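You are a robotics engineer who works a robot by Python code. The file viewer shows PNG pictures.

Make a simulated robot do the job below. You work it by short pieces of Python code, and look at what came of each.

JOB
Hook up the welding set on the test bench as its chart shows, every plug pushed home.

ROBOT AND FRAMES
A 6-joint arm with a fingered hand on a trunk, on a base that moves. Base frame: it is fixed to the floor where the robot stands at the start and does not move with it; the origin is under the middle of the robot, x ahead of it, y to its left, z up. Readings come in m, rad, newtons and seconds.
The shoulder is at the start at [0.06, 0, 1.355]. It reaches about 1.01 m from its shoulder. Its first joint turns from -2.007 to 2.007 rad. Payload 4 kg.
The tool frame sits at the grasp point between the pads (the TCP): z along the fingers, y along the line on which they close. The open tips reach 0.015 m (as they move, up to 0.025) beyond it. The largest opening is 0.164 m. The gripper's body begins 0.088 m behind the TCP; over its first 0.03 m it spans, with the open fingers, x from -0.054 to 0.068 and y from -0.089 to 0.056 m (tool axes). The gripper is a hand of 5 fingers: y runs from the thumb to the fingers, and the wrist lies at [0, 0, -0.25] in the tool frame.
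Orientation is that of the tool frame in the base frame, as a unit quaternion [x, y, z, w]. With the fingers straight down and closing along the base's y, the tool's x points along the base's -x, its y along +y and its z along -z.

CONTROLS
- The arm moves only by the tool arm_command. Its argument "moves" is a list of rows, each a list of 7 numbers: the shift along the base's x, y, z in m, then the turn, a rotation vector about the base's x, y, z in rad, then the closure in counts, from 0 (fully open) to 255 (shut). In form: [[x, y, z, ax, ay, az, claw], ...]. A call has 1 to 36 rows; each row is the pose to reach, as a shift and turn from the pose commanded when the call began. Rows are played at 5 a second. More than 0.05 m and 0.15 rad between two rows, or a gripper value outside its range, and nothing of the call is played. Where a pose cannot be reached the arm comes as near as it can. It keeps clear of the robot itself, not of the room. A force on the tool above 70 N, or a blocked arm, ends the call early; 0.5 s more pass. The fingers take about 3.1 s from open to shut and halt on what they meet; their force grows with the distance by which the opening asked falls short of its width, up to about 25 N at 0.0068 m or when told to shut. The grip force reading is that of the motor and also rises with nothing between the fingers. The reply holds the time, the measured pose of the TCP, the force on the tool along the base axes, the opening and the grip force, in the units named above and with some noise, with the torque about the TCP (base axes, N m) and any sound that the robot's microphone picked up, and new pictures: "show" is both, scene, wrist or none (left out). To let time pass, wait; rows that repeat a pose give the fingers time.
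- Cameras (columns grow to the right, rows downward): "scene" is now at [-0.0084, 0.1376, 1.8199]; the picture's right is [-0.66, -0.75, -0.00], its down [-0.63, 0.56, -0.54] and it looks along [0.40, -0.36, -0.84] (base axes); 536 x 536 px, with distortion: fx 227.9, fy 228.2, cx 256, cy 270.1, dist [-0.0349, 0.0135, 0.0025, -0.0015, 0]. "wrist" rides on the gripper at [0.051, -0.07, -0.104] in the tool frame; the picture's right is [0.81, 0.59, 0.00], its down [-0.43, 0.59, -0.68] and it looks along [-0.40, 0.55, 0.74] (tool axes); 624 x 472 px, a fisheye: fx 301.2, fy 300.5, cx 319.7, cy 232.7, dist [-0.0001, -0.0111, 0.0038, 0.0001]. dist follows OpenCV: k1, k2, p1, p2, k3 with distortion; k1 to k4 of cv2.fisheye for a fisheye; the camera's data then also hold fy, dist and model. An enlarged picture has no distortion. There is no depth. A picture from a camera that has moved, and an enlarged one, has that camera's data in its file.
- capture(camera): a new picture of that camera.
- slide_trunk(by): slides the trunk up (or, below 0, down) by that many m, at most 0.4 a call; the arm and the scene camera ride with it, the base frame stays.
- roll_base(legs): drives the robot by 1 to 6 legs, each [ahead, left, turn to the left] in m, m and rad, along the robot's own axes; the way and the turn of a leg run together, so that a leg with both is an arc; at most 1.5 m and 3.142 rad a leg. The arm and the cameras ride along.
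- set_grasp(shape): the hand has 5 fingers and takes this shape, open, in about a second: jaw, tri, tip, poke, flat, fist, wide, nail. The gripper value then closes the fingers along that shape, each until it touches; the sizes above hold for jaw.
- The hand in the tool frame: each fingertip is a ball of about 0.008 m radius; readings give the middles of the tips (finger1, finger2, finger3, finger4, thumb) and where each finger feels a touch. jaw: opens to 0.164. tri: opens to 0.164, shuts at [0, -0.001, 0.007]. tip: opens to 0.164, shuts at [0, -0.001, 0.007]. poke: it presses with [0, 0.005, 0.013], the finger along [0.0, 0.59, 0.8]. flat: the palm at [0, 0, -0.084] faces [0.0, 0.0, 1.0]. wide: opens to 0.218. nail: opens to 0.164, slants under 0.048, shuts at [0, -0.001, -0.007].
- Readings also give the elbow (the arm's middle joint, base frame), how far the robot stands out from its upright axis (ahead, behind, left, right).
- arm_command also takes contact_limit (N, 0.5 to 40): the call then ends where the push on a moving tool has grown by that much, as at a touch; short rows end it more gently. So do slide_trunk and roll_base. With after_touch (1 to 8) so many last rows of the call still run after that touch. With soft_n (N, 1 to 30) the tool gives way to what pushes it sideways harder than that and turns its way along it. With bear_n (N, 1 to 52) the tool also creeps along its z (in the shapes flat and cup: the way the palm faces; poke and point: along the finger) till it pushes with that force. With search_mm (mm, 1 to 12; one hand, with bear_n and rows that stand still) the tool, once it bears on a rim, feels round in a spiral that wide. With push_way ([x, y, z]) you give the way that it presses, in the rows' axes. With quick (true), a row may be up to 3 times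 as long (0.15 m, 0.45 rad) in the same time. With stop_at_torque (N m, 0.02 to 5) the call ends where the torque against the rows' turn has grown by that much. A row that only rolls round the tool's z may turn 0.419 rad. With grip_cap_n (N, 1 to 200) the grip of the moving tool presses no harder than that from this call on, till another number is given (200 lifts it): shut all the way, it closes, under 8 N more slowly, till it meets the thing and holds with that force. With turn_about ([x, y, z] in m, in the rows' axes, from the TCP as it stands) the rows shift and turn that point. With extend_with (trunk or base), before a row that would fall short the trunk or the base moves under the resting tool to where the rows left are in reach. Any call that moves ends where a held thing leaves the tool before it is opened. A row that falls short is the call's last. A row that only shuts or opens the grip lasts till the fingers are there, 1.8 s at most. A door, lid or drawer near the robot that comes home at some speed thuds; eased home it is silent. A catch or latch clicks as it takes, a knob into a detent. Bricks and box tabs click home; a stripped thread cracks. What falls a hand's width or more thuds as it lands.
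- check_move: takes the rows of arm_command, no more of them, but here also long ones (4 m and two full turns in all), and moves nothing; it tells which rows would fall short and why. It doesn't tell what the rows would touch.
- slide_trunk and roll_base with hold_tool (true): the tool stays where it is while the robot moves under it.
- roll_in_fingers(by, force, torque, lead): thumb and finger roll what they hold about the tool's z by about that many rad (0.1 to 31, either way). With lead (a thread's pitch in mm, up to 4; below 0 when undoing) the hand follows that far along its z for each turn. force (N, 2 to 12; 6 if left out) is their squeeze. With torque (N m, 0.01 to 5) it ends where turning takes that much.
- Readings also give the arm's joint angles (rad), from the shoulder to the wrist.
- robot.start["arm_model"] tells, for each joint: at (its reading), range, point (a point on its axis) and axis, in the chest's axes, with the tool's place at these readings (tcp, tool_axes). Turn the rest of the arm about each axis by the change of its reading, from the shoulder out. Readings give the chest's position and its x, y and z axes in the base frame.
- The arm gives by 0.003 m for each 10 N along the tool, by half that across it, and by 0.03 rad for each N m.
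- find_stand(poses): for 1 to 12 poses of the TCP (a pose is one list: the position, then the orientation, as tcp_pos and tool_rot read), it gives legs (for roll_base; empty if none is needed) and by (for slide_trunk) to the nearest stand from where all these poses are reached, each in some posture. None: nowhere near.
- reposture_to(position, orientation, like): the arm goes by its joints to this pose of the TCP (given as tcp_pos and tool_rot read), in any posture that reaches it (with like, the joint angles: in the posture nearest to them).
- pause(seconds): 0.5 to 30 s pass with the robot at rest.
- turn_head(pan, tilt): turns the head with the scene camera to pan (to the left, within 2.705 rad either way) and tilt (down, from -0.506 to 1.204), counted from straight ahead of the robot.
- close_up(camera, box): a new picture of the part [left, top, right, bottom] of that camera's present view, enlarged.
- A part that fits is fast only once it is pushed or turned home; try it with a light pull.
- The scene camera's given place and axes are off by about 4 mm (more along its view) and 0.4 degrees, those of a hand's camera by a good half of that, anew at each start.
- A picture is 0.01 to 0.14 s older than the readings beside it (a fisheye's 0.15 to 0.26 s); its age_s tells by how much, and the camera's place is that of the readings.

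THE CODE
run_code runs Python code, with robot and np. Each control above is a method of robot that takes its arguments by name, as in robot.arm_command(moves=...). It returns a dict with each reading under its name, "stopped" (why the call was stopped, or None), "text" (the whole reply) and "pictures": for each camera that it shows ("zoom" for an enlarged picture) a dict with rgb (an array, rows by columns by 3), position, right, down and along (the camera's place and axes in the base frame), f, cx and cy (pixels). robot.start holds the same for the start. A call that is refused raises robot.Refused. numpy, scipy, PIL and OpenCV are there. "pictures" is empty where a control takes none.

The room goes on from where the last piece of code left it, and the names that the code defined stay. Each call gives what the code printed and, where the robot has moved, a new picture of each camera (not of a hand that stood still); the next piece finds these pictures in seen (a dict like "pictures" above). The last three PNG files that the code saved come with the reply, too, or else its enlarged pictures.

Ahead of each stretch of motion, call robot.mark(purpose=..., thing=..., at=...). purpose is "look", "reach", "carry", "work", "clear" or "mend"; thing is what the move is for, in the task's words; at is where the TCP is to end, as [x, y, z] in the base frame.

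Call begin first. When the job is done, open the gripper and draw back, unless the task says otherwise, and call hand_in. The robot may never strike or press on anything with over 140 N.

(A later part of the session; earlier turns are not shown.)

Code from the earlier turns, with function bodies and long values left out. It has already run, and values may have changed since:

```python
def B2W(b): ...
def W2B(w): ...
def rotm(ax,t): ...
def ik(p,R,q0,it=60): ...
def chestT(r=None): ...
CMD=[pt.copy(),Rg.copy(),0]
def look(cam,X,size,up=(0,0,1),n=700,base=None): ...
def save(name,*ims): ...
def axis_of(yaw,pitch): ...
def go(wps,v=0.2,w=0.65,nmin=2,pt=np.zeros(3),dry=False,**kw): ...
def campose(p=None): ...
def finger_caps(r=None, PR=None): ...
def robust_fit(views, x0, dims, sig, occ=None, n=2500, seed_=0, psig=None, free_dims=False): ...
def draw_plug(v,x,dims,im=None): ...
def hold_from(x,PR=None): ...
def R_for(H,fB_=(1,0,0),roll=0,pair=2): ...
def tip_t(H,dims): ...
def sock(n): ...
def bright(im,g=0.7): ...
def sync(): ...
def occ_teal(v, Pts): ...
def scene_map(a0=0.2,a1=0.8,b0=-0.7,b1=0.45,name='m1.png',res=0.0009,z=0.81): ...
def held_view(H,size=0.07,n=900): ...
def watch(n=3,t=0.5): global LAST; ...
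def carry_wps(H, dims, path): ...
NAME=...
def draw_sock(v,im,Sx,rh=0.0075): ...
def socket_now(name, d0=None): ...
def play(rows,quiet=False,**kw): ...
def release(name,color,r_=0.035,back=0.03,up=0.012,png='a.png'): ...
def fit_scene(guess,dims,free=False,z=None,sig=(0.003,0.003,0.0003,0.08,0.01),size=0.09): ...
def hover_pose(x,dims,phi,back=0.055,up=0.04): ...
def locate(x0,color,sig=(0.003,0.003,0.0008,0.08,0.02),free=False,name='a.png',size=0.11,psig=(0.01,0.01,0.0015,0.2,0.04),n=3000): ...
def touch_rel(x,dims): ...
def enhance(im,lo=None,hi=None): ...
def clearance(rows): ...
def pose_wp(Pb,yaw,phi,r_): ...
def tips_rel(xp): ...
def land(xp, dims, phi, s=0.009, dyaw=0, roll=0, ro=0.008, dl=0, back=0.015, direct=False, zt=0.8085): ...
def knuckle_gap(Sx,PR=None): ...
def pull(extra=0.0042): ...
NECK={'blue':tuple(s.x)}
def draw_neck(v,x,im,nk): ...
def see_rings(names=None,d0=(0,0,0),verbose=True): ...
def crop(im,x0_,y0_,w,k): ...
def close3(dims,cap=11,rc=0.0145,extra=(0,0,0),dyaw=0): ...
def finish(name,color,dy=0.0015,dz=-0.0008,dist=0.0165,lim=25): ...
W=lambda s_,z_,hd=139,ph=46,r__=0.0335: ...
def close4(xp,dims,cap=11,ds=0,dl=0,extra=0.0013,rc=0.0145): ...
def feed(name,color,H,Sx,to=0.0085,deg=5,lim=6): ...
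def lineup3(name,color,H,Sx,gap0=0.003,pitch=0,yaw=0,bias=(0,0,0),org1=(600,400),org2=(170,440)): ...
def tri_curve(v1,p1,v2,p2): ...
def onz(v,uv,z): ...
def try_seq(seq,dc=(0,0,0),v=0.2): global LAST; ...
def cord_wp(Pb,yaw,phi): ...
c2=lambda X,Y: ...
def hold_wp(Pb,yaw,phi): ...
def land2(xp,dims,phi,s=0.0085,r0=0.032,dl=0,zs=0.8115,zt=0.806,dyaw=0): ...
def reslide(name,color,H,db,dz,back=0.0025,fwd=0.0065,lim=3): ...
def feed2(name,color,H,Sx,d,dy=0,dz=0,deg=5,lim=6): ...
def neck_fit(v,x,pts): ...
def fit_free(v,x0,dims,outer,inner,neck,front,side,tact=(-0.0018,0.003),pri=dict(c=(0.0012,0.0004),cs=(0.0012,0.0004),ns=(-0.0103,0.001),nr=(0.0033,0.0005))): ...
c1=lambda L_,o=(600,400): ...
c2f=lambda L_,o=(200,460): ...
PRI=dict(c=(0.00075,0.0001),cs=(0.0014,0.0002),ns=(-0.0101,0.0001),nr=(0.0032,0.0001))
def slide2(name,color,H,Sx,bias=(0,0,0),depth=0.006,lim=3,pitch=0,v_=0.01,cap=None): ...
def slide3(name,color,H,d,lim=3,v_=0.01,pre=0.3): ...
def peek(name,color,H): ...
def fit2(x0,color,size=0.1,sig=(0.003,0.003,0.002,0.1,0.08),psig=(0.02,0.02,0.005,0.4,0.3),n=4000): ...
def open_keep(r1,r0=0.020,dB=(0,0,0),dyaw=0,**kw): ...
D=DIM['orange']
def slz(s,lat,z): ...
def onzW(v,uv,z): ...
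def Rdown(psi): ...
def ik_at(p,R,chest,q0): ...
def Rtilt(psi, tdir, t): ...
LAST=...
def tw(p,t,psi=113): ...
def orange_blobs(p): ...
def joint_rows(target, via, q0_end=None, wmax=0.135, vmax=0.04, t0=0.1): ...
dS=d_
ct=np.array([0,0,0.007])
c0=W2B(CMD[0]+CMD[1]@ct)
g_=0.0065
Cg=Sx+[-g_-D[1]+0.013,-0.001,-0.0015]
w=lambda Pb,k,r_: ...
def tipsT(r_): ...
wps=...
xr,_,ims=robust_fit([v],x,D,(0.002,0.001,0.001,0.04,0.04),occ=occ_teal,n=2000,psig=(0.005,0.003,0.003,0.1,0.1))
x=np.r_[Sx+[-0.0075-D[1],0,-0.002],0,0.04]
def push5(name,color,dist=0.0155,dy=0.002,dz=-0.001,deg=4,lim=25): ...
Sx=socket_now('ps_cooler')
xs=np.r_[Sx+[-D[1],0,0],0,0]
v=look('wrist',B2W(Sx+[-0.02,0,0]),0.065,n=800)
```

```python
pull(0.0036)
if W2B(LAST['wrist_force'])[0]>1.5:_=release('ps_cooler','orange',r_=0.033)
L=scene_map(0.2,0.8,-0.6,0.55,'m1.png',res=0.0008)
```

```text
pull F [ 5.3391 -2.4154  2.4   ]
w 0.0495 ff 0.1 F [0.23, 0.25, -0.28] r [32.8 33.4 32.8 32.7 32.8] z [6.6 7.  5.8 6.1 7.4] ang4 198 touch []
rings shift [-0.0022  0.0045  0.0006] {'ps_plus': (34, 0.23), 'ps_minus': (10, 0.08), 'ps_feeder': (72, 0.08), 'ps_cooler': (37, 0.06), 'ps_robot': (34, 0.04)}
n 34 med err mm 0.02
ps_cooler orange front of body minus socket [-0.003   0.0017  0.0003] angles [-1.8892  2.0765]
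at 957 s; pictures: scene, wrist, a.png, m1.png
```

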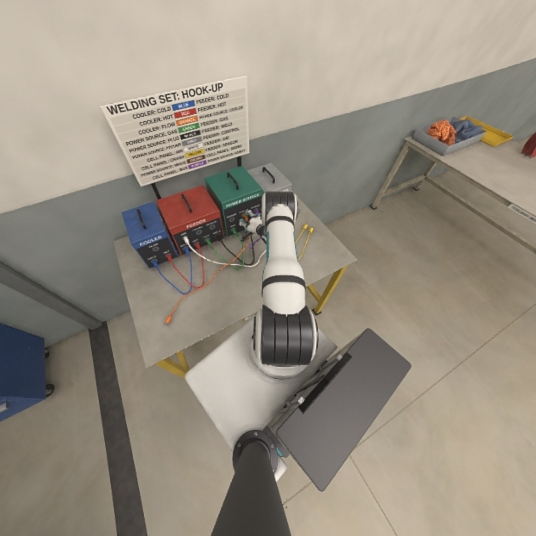

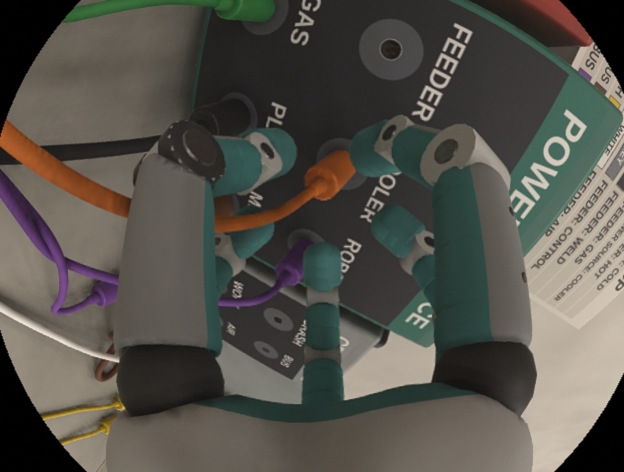

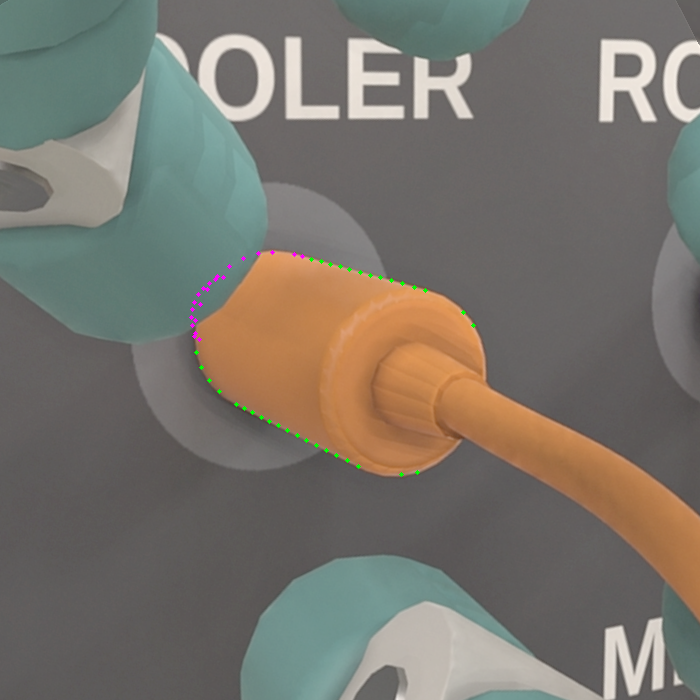

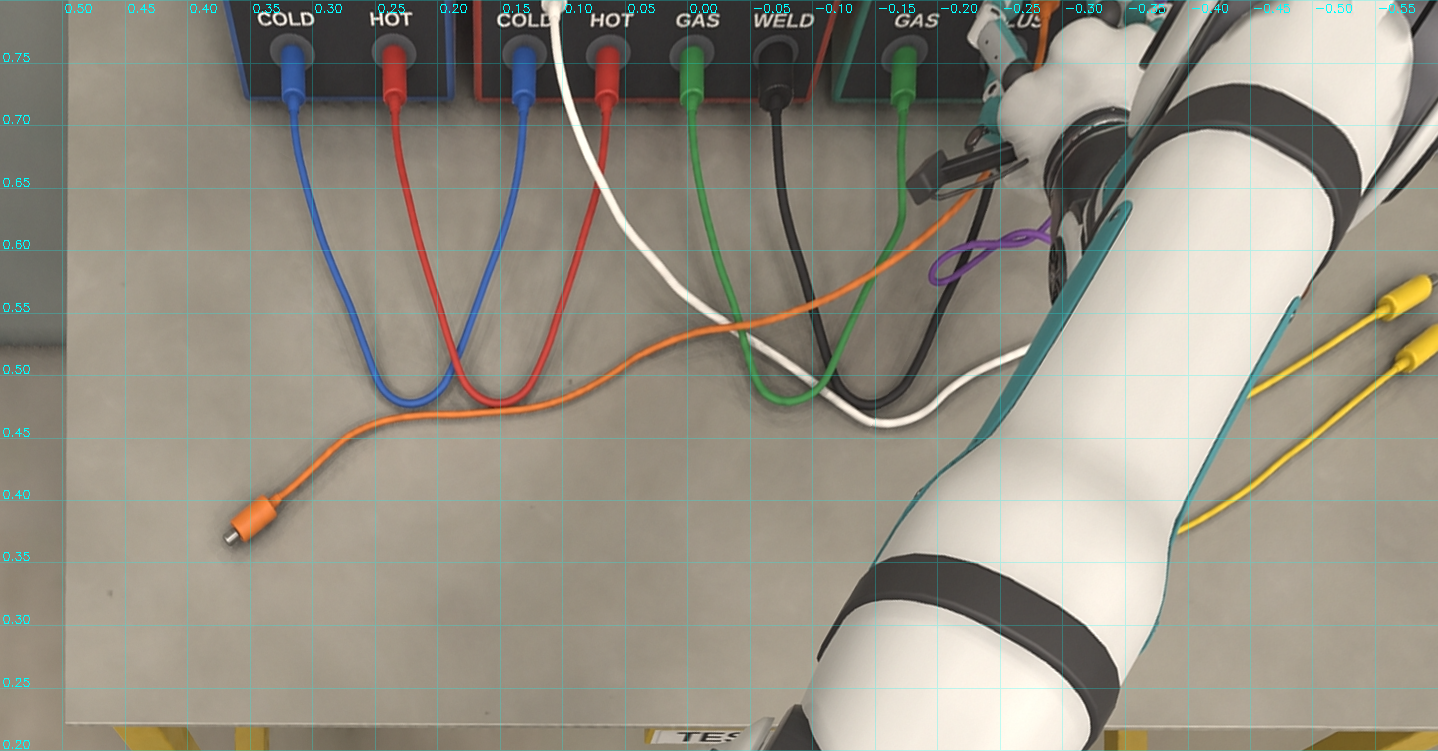

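```python
xY,dm,im=fit_scene((0.384,0.347,131),D);print(xY[:3],np.degrees(xY[3:]));save('b.png',im)
xY[:3]+=[-0.002,0.002,0];xY[4]=0
sync();c,Rc=chestT();print(LAST['joint angles'],c)
for dc in ([0,0,0],[0.08,0,0],[0.08,-0.08,0],[0.08,-0.2,0],[0.08,0,-0.06]):
  for ph in (46,42):
    out=[]
    for w_ in (hover_pose(xY,D,np.radians(ph),back=0.04,up=0.04),pose_wp(xY[:3],np.degrees(xY[3]),ph,0.033),pose_wp(sock('cool_flow')+[-0.03,0,0],0,53,0.029),pose_wp(sock('cool_flow')+[-0.03,0,0],0,67,0.02)):
        q,e=ik(Rc.T@(w_[0]-c-dc),Rc.T@w_[1],np.array([-0.2,1.3,1.3,-2.0,-0.8,1.0]) if len(out)<2 else np.array([-0.2,1.3,1.3,0.8,-0.4,0.0]));out.append((q.round(2).tolist(),round(e,3)))
    print(dc,ph,out if ph==46 else out[:2])
```

```text
n 65 med err mm 0.06
[0.3973 0.3344 0.8092] [128.2153  -0.8426]
[0.744, 1.435, 0.0, 1.278, -0.693, -0.815, 0.93] [-0.1062  0.0554  1.3863]
[0, 0, 0] 46 [([-0.0, 1.48, 1.14, -2.33, -1.11, 1.16], np.float64(0.0)), ([-0.06, 1.58, 1.07, -2.28, -1.06, 1.15], np.float64(0.0)), ([-0.16, 1.33, 1.26, 0.76, -0.45, 0.16], np.float64(0.0)), ([-0.19, 1.42, 1.28, 0.55, -0.78, 0.39], np.float64(0.0))]
[0, 0, 0] 42 [([-0.03, 1.44, 1.2, -2.34, -1.03, 1.17], np.float64(0.0)), ([-0.08, 1.53, 1.14, -2.29, -0.98, 1.16], np.float64(0.0))]
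[0.08, 0, 0] 46 [([-0.01, 1.36, 1.48, -2.22, -0.96, 0.96], np.float64(0.0)), ([-0.07, 1.46, 1.42, -2.15, -0.92, 0.94], np.float64(0.0)), ([-0.19, 1.21, 1.59, 0.59, -0.62, 0.39], np.float64(0.0)), ([-0.22, 1.32, 1.59, 0.5, -0.96, 0.51], np.float64(0.0))]
[0.08, 0, 0] 42 [([-0.03, 1.32, 1.53, -2.22, -0.88, 0.98], np.float64(0.0)), ([-0.09, 1.42, 1.47, -2.14, -0.85, 0.94], np.float64(0.0))]
[0.08, -0.08, 0] 46 [([-0.16, 1.37, 1.45, -2.11, -0.93, 1.02], np.float64(0.0)), ([-0.22, 1.47, 1.37, -2.04, -0.9, 1.0], np.float64(0.0)), ([-0.34, 1.23, 1.51, 0.83, -0.61, 0.26], np.float64(0.0)), ([-0.38, 1.35, 1.5, 0.7, -0.94, 0.42], np.float64(0.0))]
[0.08, -0.08, 0] 42 [([-0.19, 1.33, 1.49, -2.11, -0.86, 1.04], np.float64(0.0)), ([-0.25, 1.44, 1.42, -2.04, -0.83, 1.02], np.float64(0.0))]
[0.08, -0.2, 0] 46 [([-0.38, 1.41, 1.32, -1.99, -0.9, 1.16], np.float64(0.0)), ([-0.44, 1.53, 1.21, -1.94, -0.88, 1.17], np.float64(0.0)), ([-0.53, 1.32, 1.29, 1.23, -0.62, -0.02], np.float64(0.0)), ([-0.58, 1.42, 1.27, 1.01, -0.89, 0.22], np.float64(0.0))]
[0.08, -0.2, 0] 42 [([-0.4, 1.38, 1.35, -2.02, -0.83, 1.2], np.float64(0.0)), ([-0.46, 1.49, 1.24, -1.97, -0.81, 1.2], np.float64(0.0))]
[0.08, 0, -0.06] 46 [([-0.01, 1.2, 1.61, -2.24, -0.98, 0.99], np.float64(0.0)), ([-0.07, 1.29, 1.57, -2.16, -0.93, 0.95], np.float64(0.0)), ([-0.19, 1.05, 1.69, 0.63, -0.58, 0.34], np.float64(0.0)), ([-0.22, 1.16, 1.71, 0.52, -0.94, 0.49], np.float64(0.0))]
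[0.08, 0, -0.06] 42 [([-0.03, 1.16, 1.65, -2.25, -0.9, 1.01], np.float64(0.0)), ([-0.09, 1.26, 1.61, -2.16, -0.86, 0.96], np.float64(0.0))]
at 957 s; pictures: b.png
```

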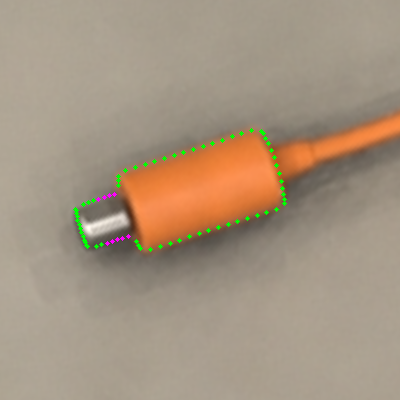

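```python
sync();hv=hover_pose(xY,D,np.radians(46),back=0.04,up=0.04)
T=np.array(LAST['fingertips']);M0=W2B(CMD[0]+CMD[1]@(0.5*(T[3]+T[4])));print(M0)
wps=[pose_wp(M0+[-0.04,-0.003,0.06],6,60,0.036),pose_wp([0.50,-0.05,0.97],55,48,0.037),pose_wp([0.445,0.20,0.91],108,46,0.037),hv]
rows=go(wps,dry=True);print(clearance(rows).min(0))
robot.mark(purpose='reach',thing='orange plug (second end)',at=B2W(xY[:3]+[0,0,0.015]).tolist())
r=go(wps,v=0.2,w=0.65,quiet=True,grip_cap_n=200);watch(1)
xp,v=locate(xY,'orange')
```

```text
[ 0.6516 -0.2293  0.9173]
rows 20 maxerr 8.847472273362206e-06 margins [1.1125 1.2255 0.8735 0.5367 0.3079 1.8422] min|q6| 0.7482241490946234 end [-0.0044  1.4798  1.1354 -2.3257 -1.1058  1.1597]
[0.0377 0.0335]
w 0.0553 ff 0.1 F [-0.23, 0.4, 0.19] r [35.2 34.9 35.9 35.4 36.4] z [6.9 7.3 7.4 6.4 6.6] ang4 197 touch []
n 52 med err mm 0.04
orange [0.3964 0.3324 0.812 ] [129.6807   0.2823] [0.0093 0.034  0.005  0.0115]
at 963 s; pictures: scene, wrist, a.png
```

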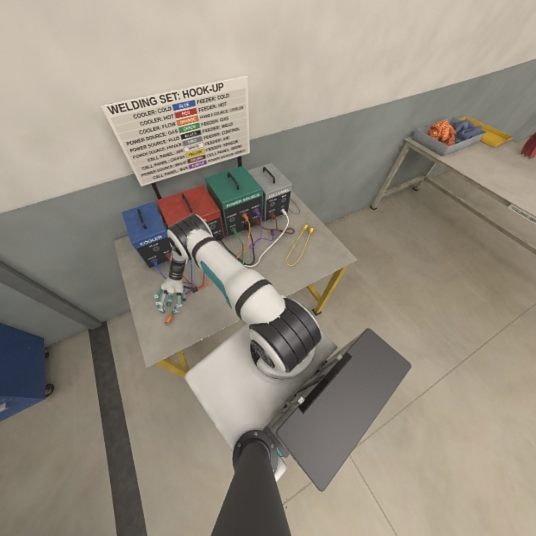

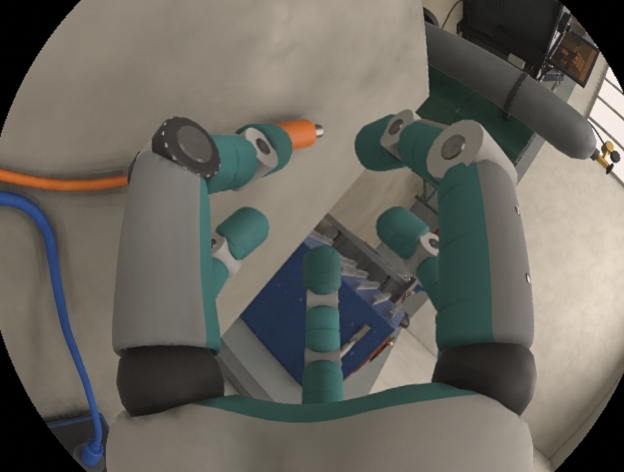

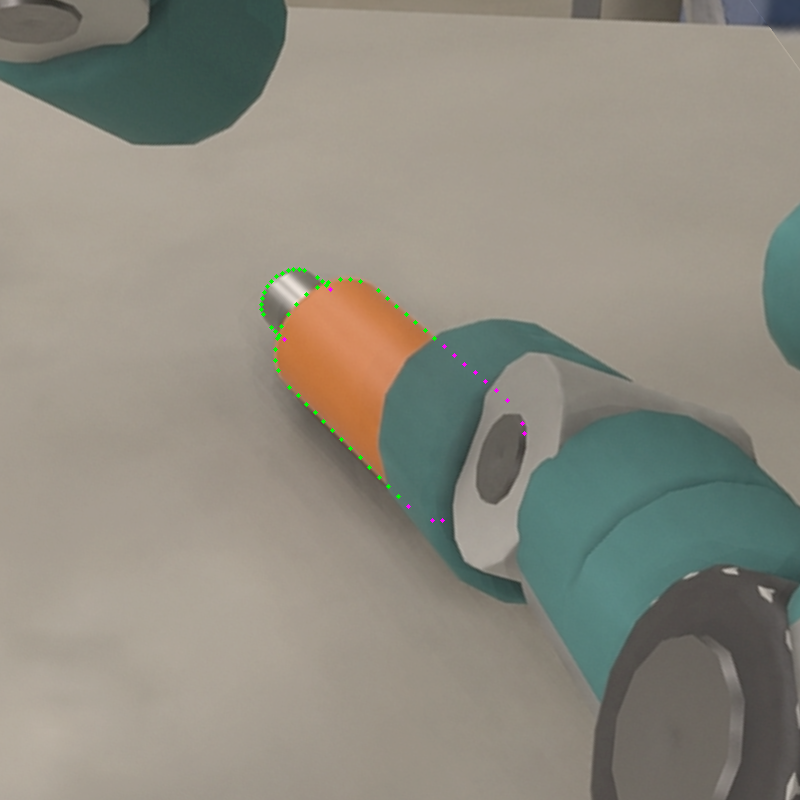

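```python
xp[4]=0
_=land(xp,D,np.radians(46),s=0.0105,ro=0.006,zt=0.8075)
watch(1);x0=xp.copy();x0[2]=0.8105
xq,v=locate(x0,'orange',size=0.09,sig=(0.003,0.003,0.0005,0.1,0.01),psig=(0.01,0.01,0.0008,0.3,0.02));tips_rel(xq)
```

```text
STOPPED stopped in row 4: the force on the tool changed by as much as was asked; the commanded pose now lies on the row's line, as far along as the tool got
tips (s,l,z) [[7.6, -22.7, 808.4], [6.4, 16.4, 811.3]] r [33.9 33.9 33.8 33.9 32.3] F [0.2, -0.7, 1.7] touch z [None, None, None, np.float64(800.8), np.float64(801.7)]
w 0.0507 ff 0.1 F [0.23, 0.15, 1.32] r [33.9 33.9 33.8 33.6 32.5] z [6.  6.6 6.7 5.8 7. ] ang4 198 touch [0, 0, 0, 1, 1]
n 51 med err mm 0.06
orange [0.3967 0.3346 0.8117] [131.0954   1.243 ] [0.0093 0.034  0.005  0.0115]
tips (s,l,z) [[4.7, -20.9, 810.1], [6.7, 17.8, 809.7]] r [33.9 33.9 33.8 33.6 32.5] F [-0.3, 0.7, 2.7] touch z [None, None, None, np.float64(801.3), np.float64(799.8)]
at 966 s; pictures: scene, wrist, a.png
```

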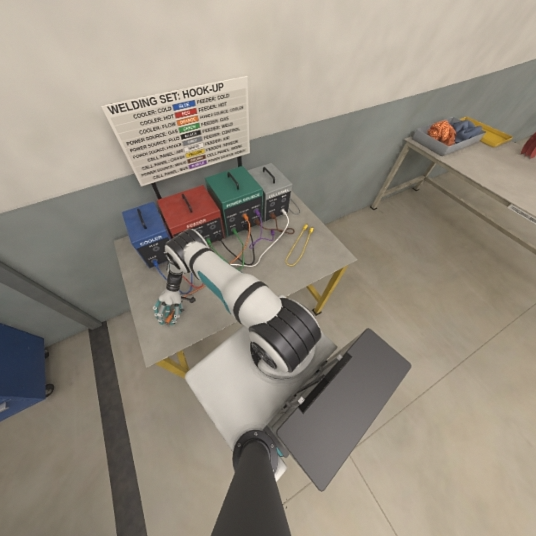

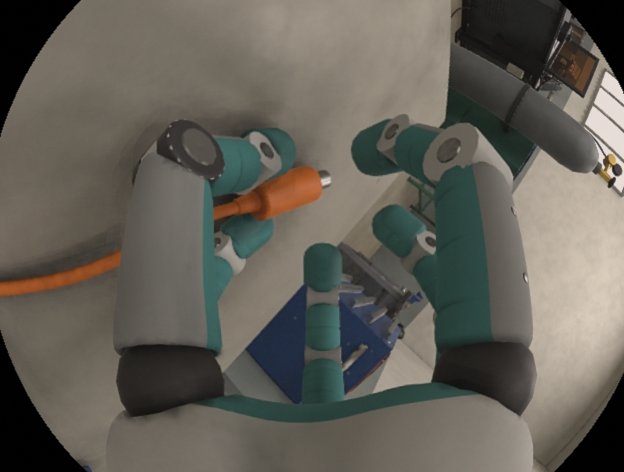

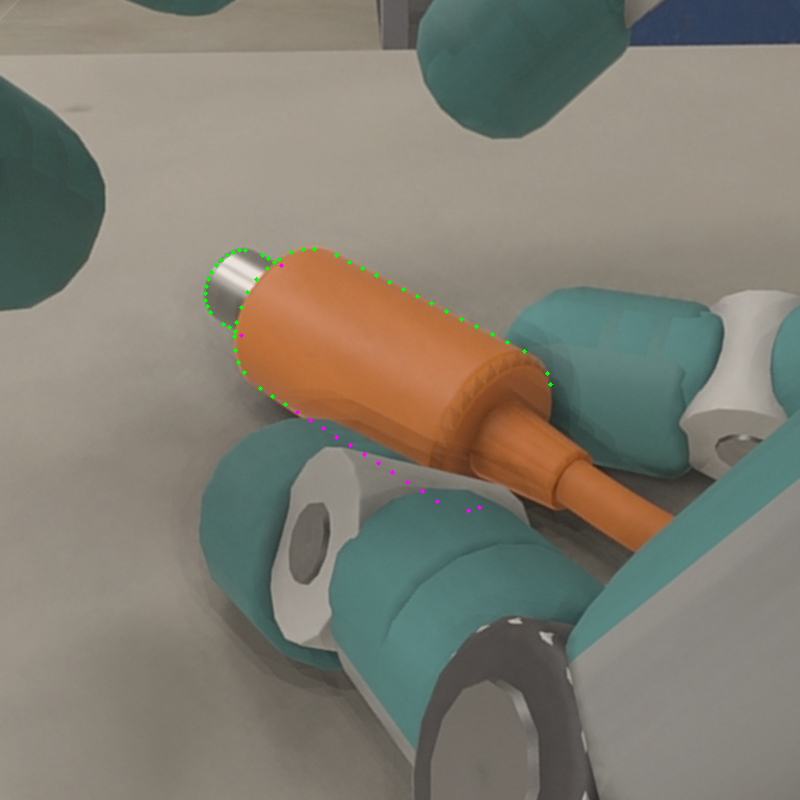

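```python
close4(xq,D,cap=11,ds=0.0005,dl=-0.0005,extra=0.001)
def guess_held(yaw,pitch=-0.03,s=0.008):
    P,R=campose();T=np.array(LAST['fingertips']);M=W2B(P+R@(0.5*(T[3]+T[4])));f=W2B(axis_of(yaw,pitch));l=np.array([-np.sin(yaw),np.cos(yaw),0])
    return np.r_[M-s*f+0.0038*l+[0,0,0.002],yaw,pitch]
x0=guess_held(xq[3]+np.radians(5));H=hold_from(x0);v,x0=held_view(H,size=0.06,n=1000);E=enhance(v['rgb'])
save('a.png',draw_neck(v,x0,draw_plug(v,x0,D,E),NECK['orange']));save('b.png',crop(E,600,400,380,2),crop(E,200,460,190,4))
```

```text
w 0.0292 ff 7.3 F [-0.1, -0.27, 1.08] r [ 9.1 10.5  9.6 22.  22.9] z [2.  3.5 3.  4.3 5.4] ang4 186 touch [0, 0, 0, 1, 1]
tips (s,l,z) [[14.2, -16.7, 812.4], [13.1, 13.3, 809.1]] r [ 9.1 10.5  9.6 22.  22.9] F [-0.9, 0.1, 1.3] touch z [None, None, None, np.float64(810.4), np.float64(809.1)]
at 968 s; pictures: scene, wrist, a.png, b.png
```

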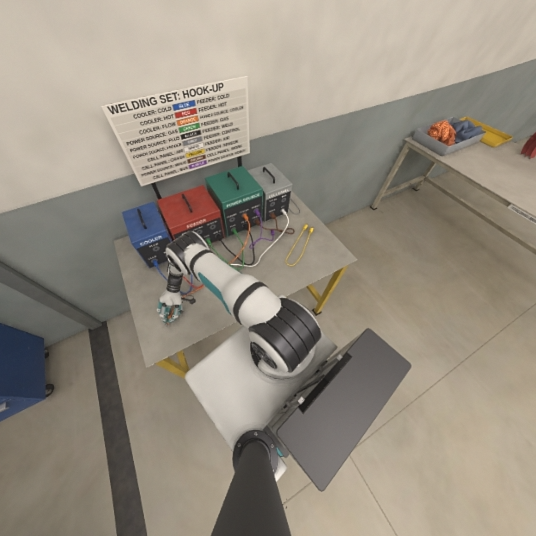

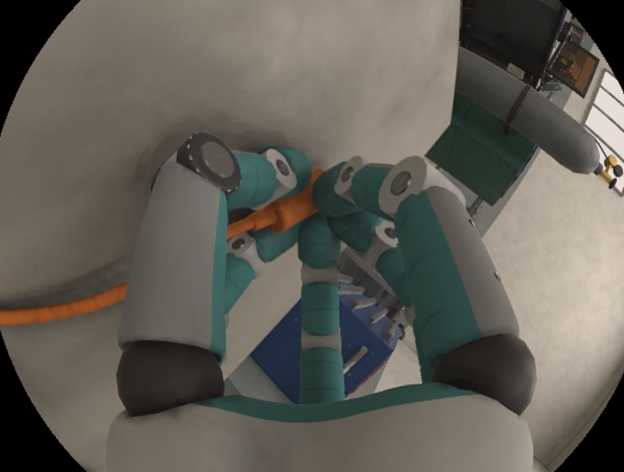

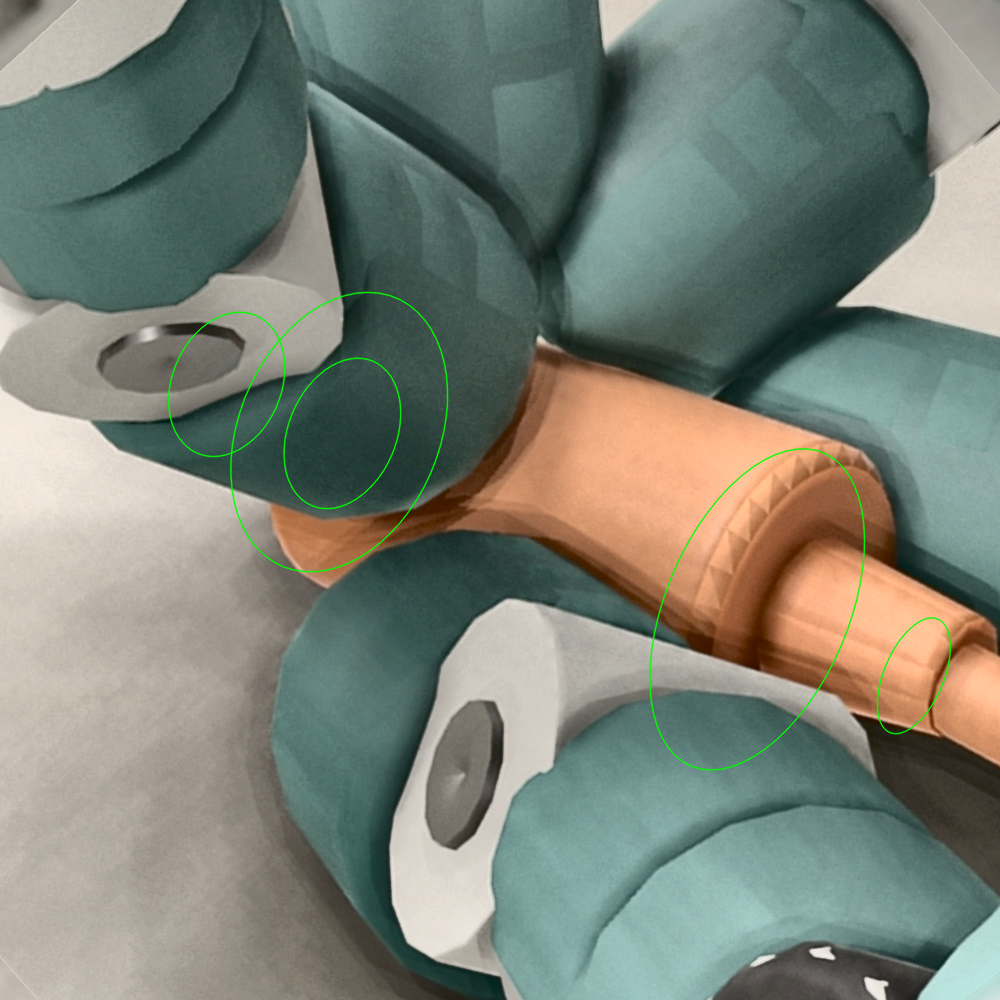

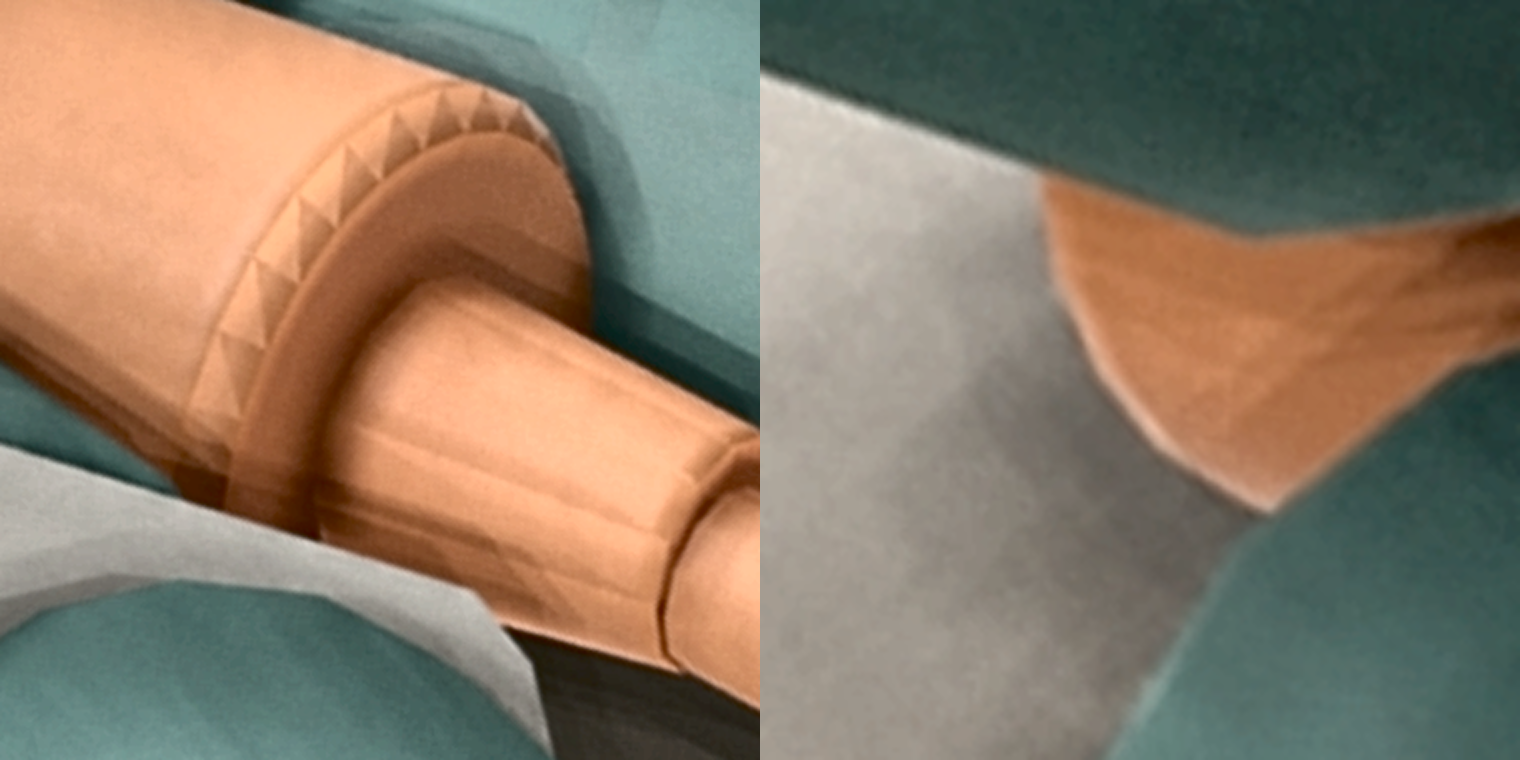

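```python
outer=c1([(188,405),(215,320),(250,245),(295,185),(350,125),(410,92),(480,88),(522,105)])
inner=c1([(228,495),(238,430),(268,355),(305,275),(355,210),(405,165),(465,135),(525,140),(570,180),(590,260)])
neck=c1([(668,665),(660,610),(668,550),(697,490),(738,445)])+[(990,622)]
front=c2f([(1042,195),(1055,285),(1098,370),(1160,447)])
side=c2f([(1210,478),(1260,508)])+c1([(245,3),(330,37),(420,72)])+[(570,355),(650,380)]
Sx=sock('cool_flow')+dS
xa,sh=fit_free(v,x0,D,outer,inner,neck,front,side,tact=(-0.003,0.001),pri=PRI);H=hold_from(xa);touch_rel(xa,D)
sync();y0=np.degrees(xa[3])
wps=carry_wps(H,D,[(xa[:3]+[0.008,-0.012,0.035],y0-3,0),([0.44,0.275,0.905],88,0),([0.515,0.265,0.94],38,0),([0.60,0.274,0.94],6,0),(Sx+[-0.0455-0.018,0,0],0,0)])
rows=go(wps,v=0.1,w=0.45,pt=H[0],dry=True);print(clearance(rows).min(0))
if xa[2]>0.81:
    robot.mark(purpose='carry',thing='orange plug to COOLER: FLOW',at=wps[-1][0].tolist())
    r=go(wps,v=0.1,w=0.45,pt=H[0],quiet=True);watch(1)
    d_,_,_=see_rings(d0=dS);Sx=socket_now('cool_flow',d_)
    v,x0=held_view(H,size=0.06,n=1000);E=enhance(v['rgb'])
    save('a.png',draw_sock(v,draw_neck(v,x0,draw_plug(v,x0,D,E),NECK['orange']),Sx,0.0058));save('b.png',crop(E,600,400,380,2),crop(E,200,460,190,4))
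```

```text
rms 0.57 sd [0.0001 0.0002 0.     0.0057 0.0055 0.0001 0.0001 0.0001 0.0001] shape [ 0.82  1.35 -9.95  3.24]
plug [0.3944 0.3363 0.8136] [138.101   -1.5957] tips s [21.5 27.7 19.8  9.2 12. ] radial [13.2 19.2 17.8 18.7 12. ] phi_eff 47
tip-S [-0.3554  0.092  -0.1239]
tips (s,l,u) [[21.5, 5.2, 12.2], [27.7, -5.5, 18.4], [19.8, -13.4, 11.7], [9.2, -18.6, -0.9], [12.0, 11.3, -4.2]]
touch (s,l,u) [None, None, None, [9.7, -13.0, -2.9], [11.3, 6.6, -4.1]]
rows 31 maxerr 6.736870064399159e-06 margins [1.7346 1.1181 0.6951 0.5787 0.3302 1.8572] min|q6| 0.45960962126288896 end [-0.2093  1.3146  1.2642  1.1849 -0.4596 -0.1098]
[0.0056 0.0138]
w 0.0281 ff 4.9 F [0.2, 0.01, -0.07] r [10.3 11.7 10.2 23.3 24.5] z [2.8 3.1 4.1 5.  6.1] ang4 188 touch [0, 0, 0, 1, 1]
rings shift [0.0013 0.0057 0.0015] {'cool_cold': (57, 0.27), 'cool_hot': (29, 0.1), 'cool_flow': (37, 0.06)}
rings shift [0.0012 0.0057 0.0015] {'cool_cold': (57, 0.27), 'cool_hot': (32, 0.08), 'cool_flow': (37, 0.05)}
own ring [0.001  0.0058 0.0015] [(36, 0.04)]
at 975 s; pictures: scene, wrist, a.png, b.png
```

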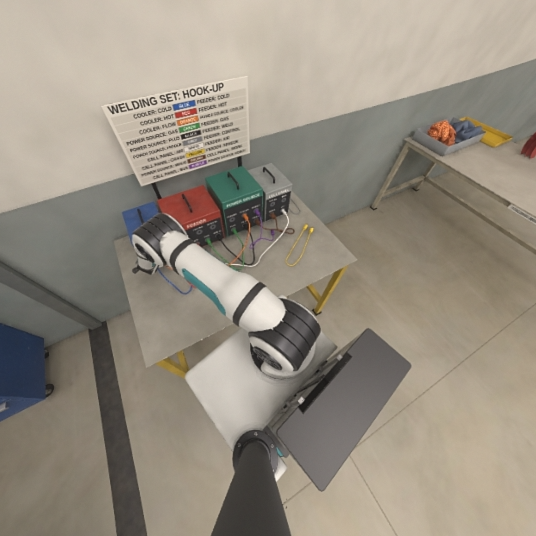

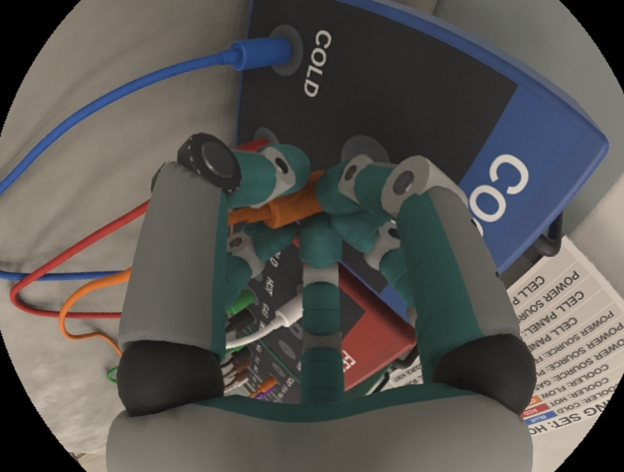

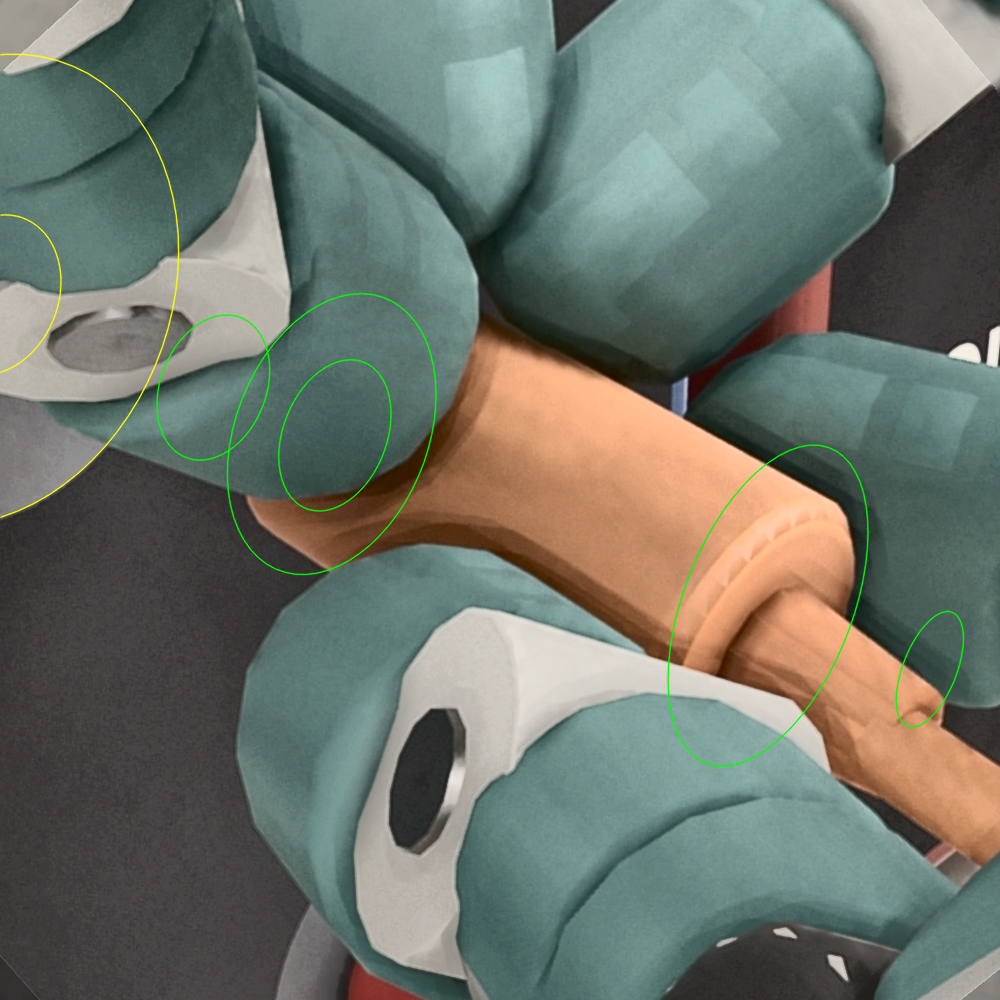

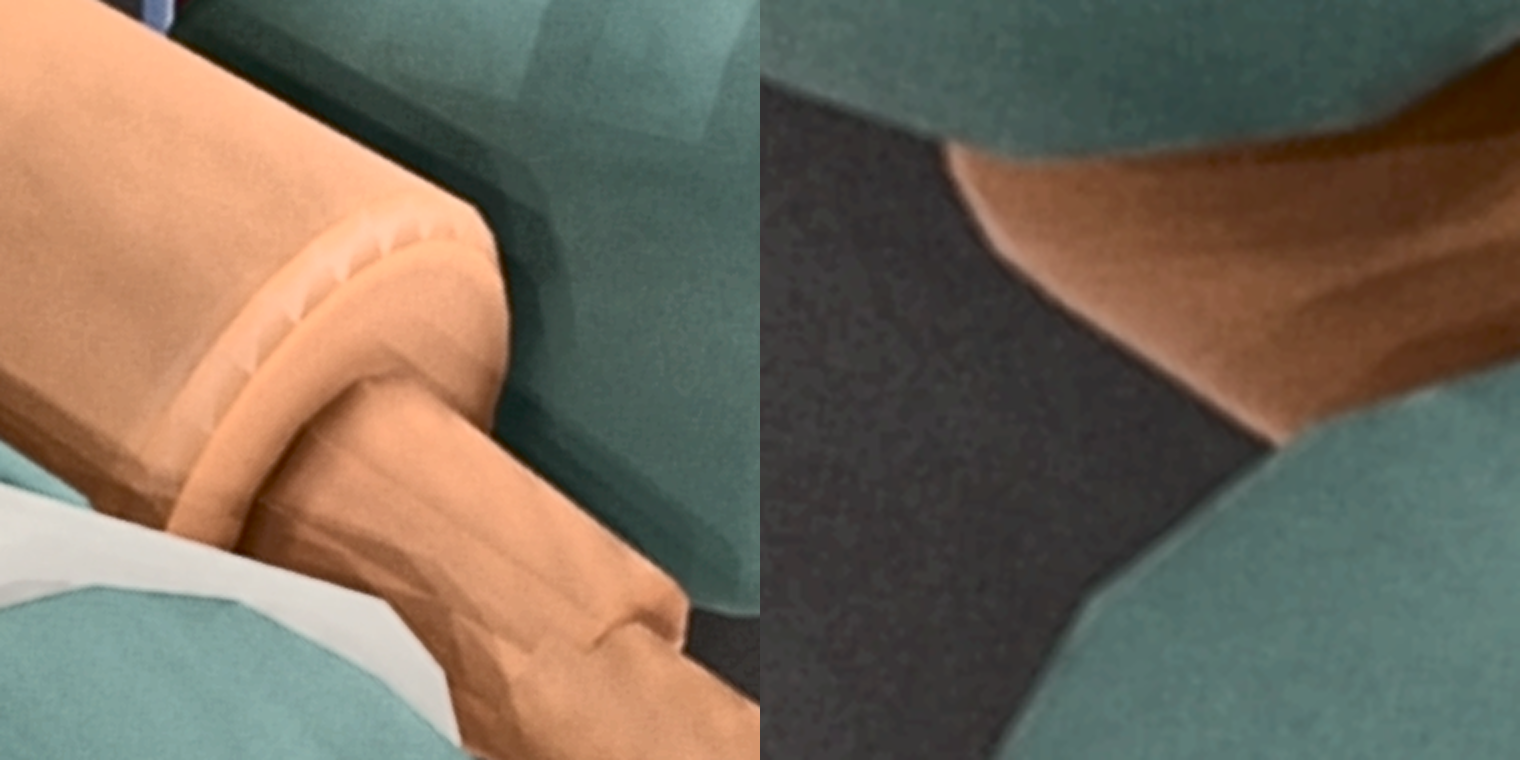

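```python
dS=d_
outer=c1([(148,450),(185,385),(232,320),(290,260),(350,218),(410,196),(470,205),(492,235)])
inner=c1([(168,525),(195,470),(232,405),(280,345),(330,295),(390,255),(450,240),(510,320),(503,385)])
neck=c1([(595,645),(622,612),(660,595),(688,605),(682,650)])
front=c2f([(945,150),(965,200),(997,252)])
side=c2f([(1060,302),(1160,368),(1270,442)])+c1([(130,15),(250,82),(380,155)])+[(530,345),(590,374)]
x1=x0.copy();x1[2]-=0.002;x1[4]+=0.15;x1[3]+=0.05
xa,sh=fit_free(v,x1,D,outer,inner,neck,front,side,tact=(-0.003,0.001),pri=PRI);H=hold_from(xa);touch_rel(xa,D)
save('a.png',draw_neck(v,xa,draw_plug(v,xa,D,E),NECK['orange']))
for p_ in (0,4,8,12):
    Ri=R_for(H,W2B(axis_of(0,np.radians(p_))));print(p_,knuckle_gap(Sx,(B2W(Sx)-Ri@tip_t(H,D),Ri)),90-np.degrees(np.arccos(W2B(Ri[:,2])[0])))
vs=look('scene',B2W([0.58,0.05,0.87]),0.7,n=900);save('b.png',bright(vs['rgb'],0.8))
```

```text
rms 0.92 sd [0.0003 0.0005 0.0003 0.0084 0.0071 0.0001 0.0001 0.0001 0.0001] shape [  0.82   1.11 -10.02   3.13]
plug [0.6531 0.2739 0.9312] [-0.7857  8.8117] tips s [24.8 30.9 22.8  8.4 10.2] radial [14.  19.1 17.8 18.7 13. ] phi_eff 38
tip-S [-0.0199 -0.0033  0.0016]
tips (s,l,u) [[24.8, 6.7, 12.3], [30.9, -4.7, 18.4], [22.8, -13.3, 11.9], [8.4, -18.7, -0.0], [10.2, 12.3, -4.3]]
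touch (s,l,u) [None, None, None, [8.5, -13.9, -0.3], [10.9, 5.2, -3.1]]
0 [ 9.1 -8.7 11.2 25.6 23.8] 38.36558873114114
4 [10.  -3.5 11.9 25.5 23.4] 42.32740410897751
8 [10.8  1.6 12.6 25.2 22.8] 46.28405330506508
12 [11.3  4.1 13.1 24.7 22.1] 50.23390508418944
at 975 s; pictures: a.png, b.png
```

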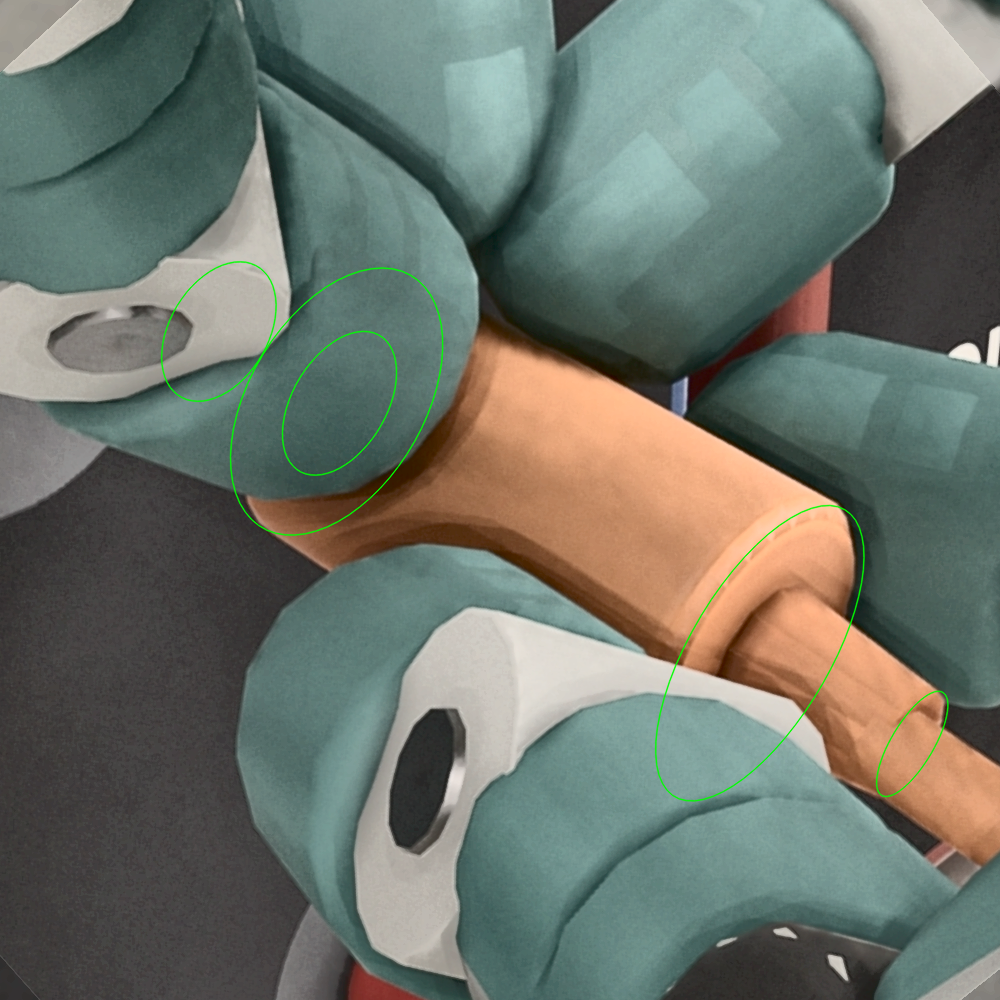

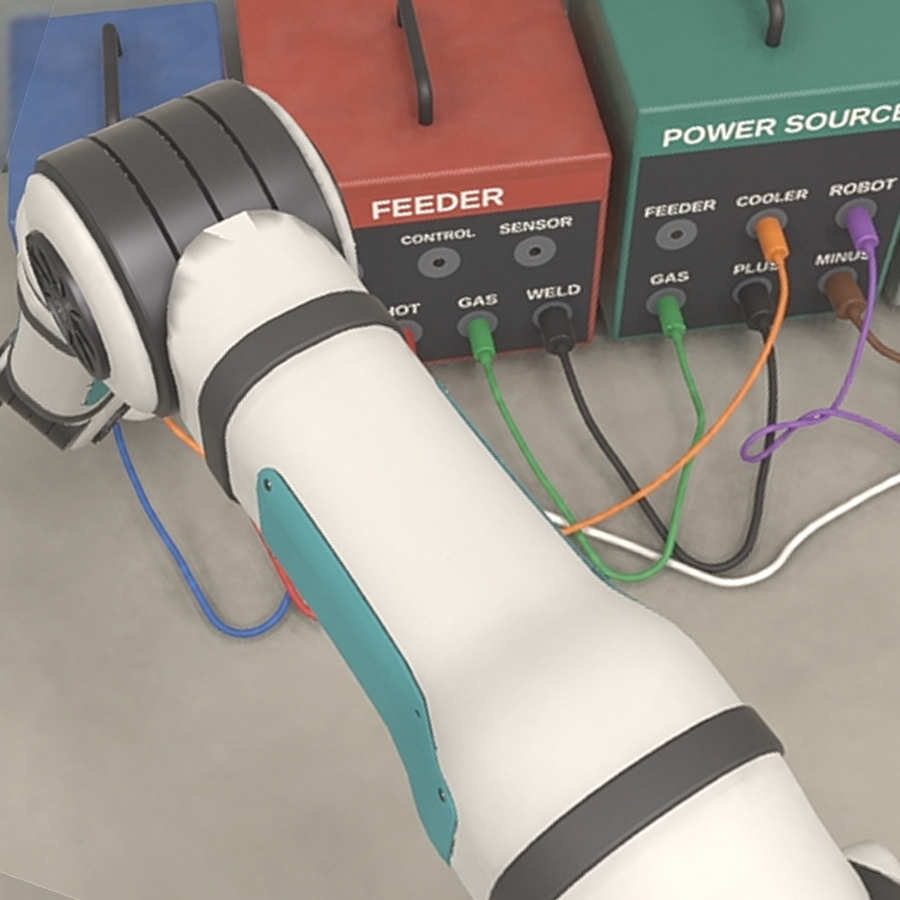

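```python
Sx,v,x0=lineup3('cool_flow','orange',H,Sx,gap0=0.003,pitch=12,yaw=0,org2=(200,460))
```

```text
w 0.0281 ff 5.0 F [0.14, -0.2, 0.22] r [10.3 11.7 10.2 23.3 24.5] z [2.8 3.1 4.1 5.  6.1] ang4 188 touch [0, 0, 0, 1, 1]
rings shift [0.0003 0.0057 0.0013] {'cool_cold': (58, 0.03), 'cool_flow': (20, 0.22)}
own ring [0.0003 0.0054 0.001 ] [(20, 0.02)]
e [-0.0036  0.0008 -0.0005] [15.   7.8 16.8 28.3 25.8] 50.31044333561489
at 977 s; pictures: scene, wrist, b.png, c.png
```

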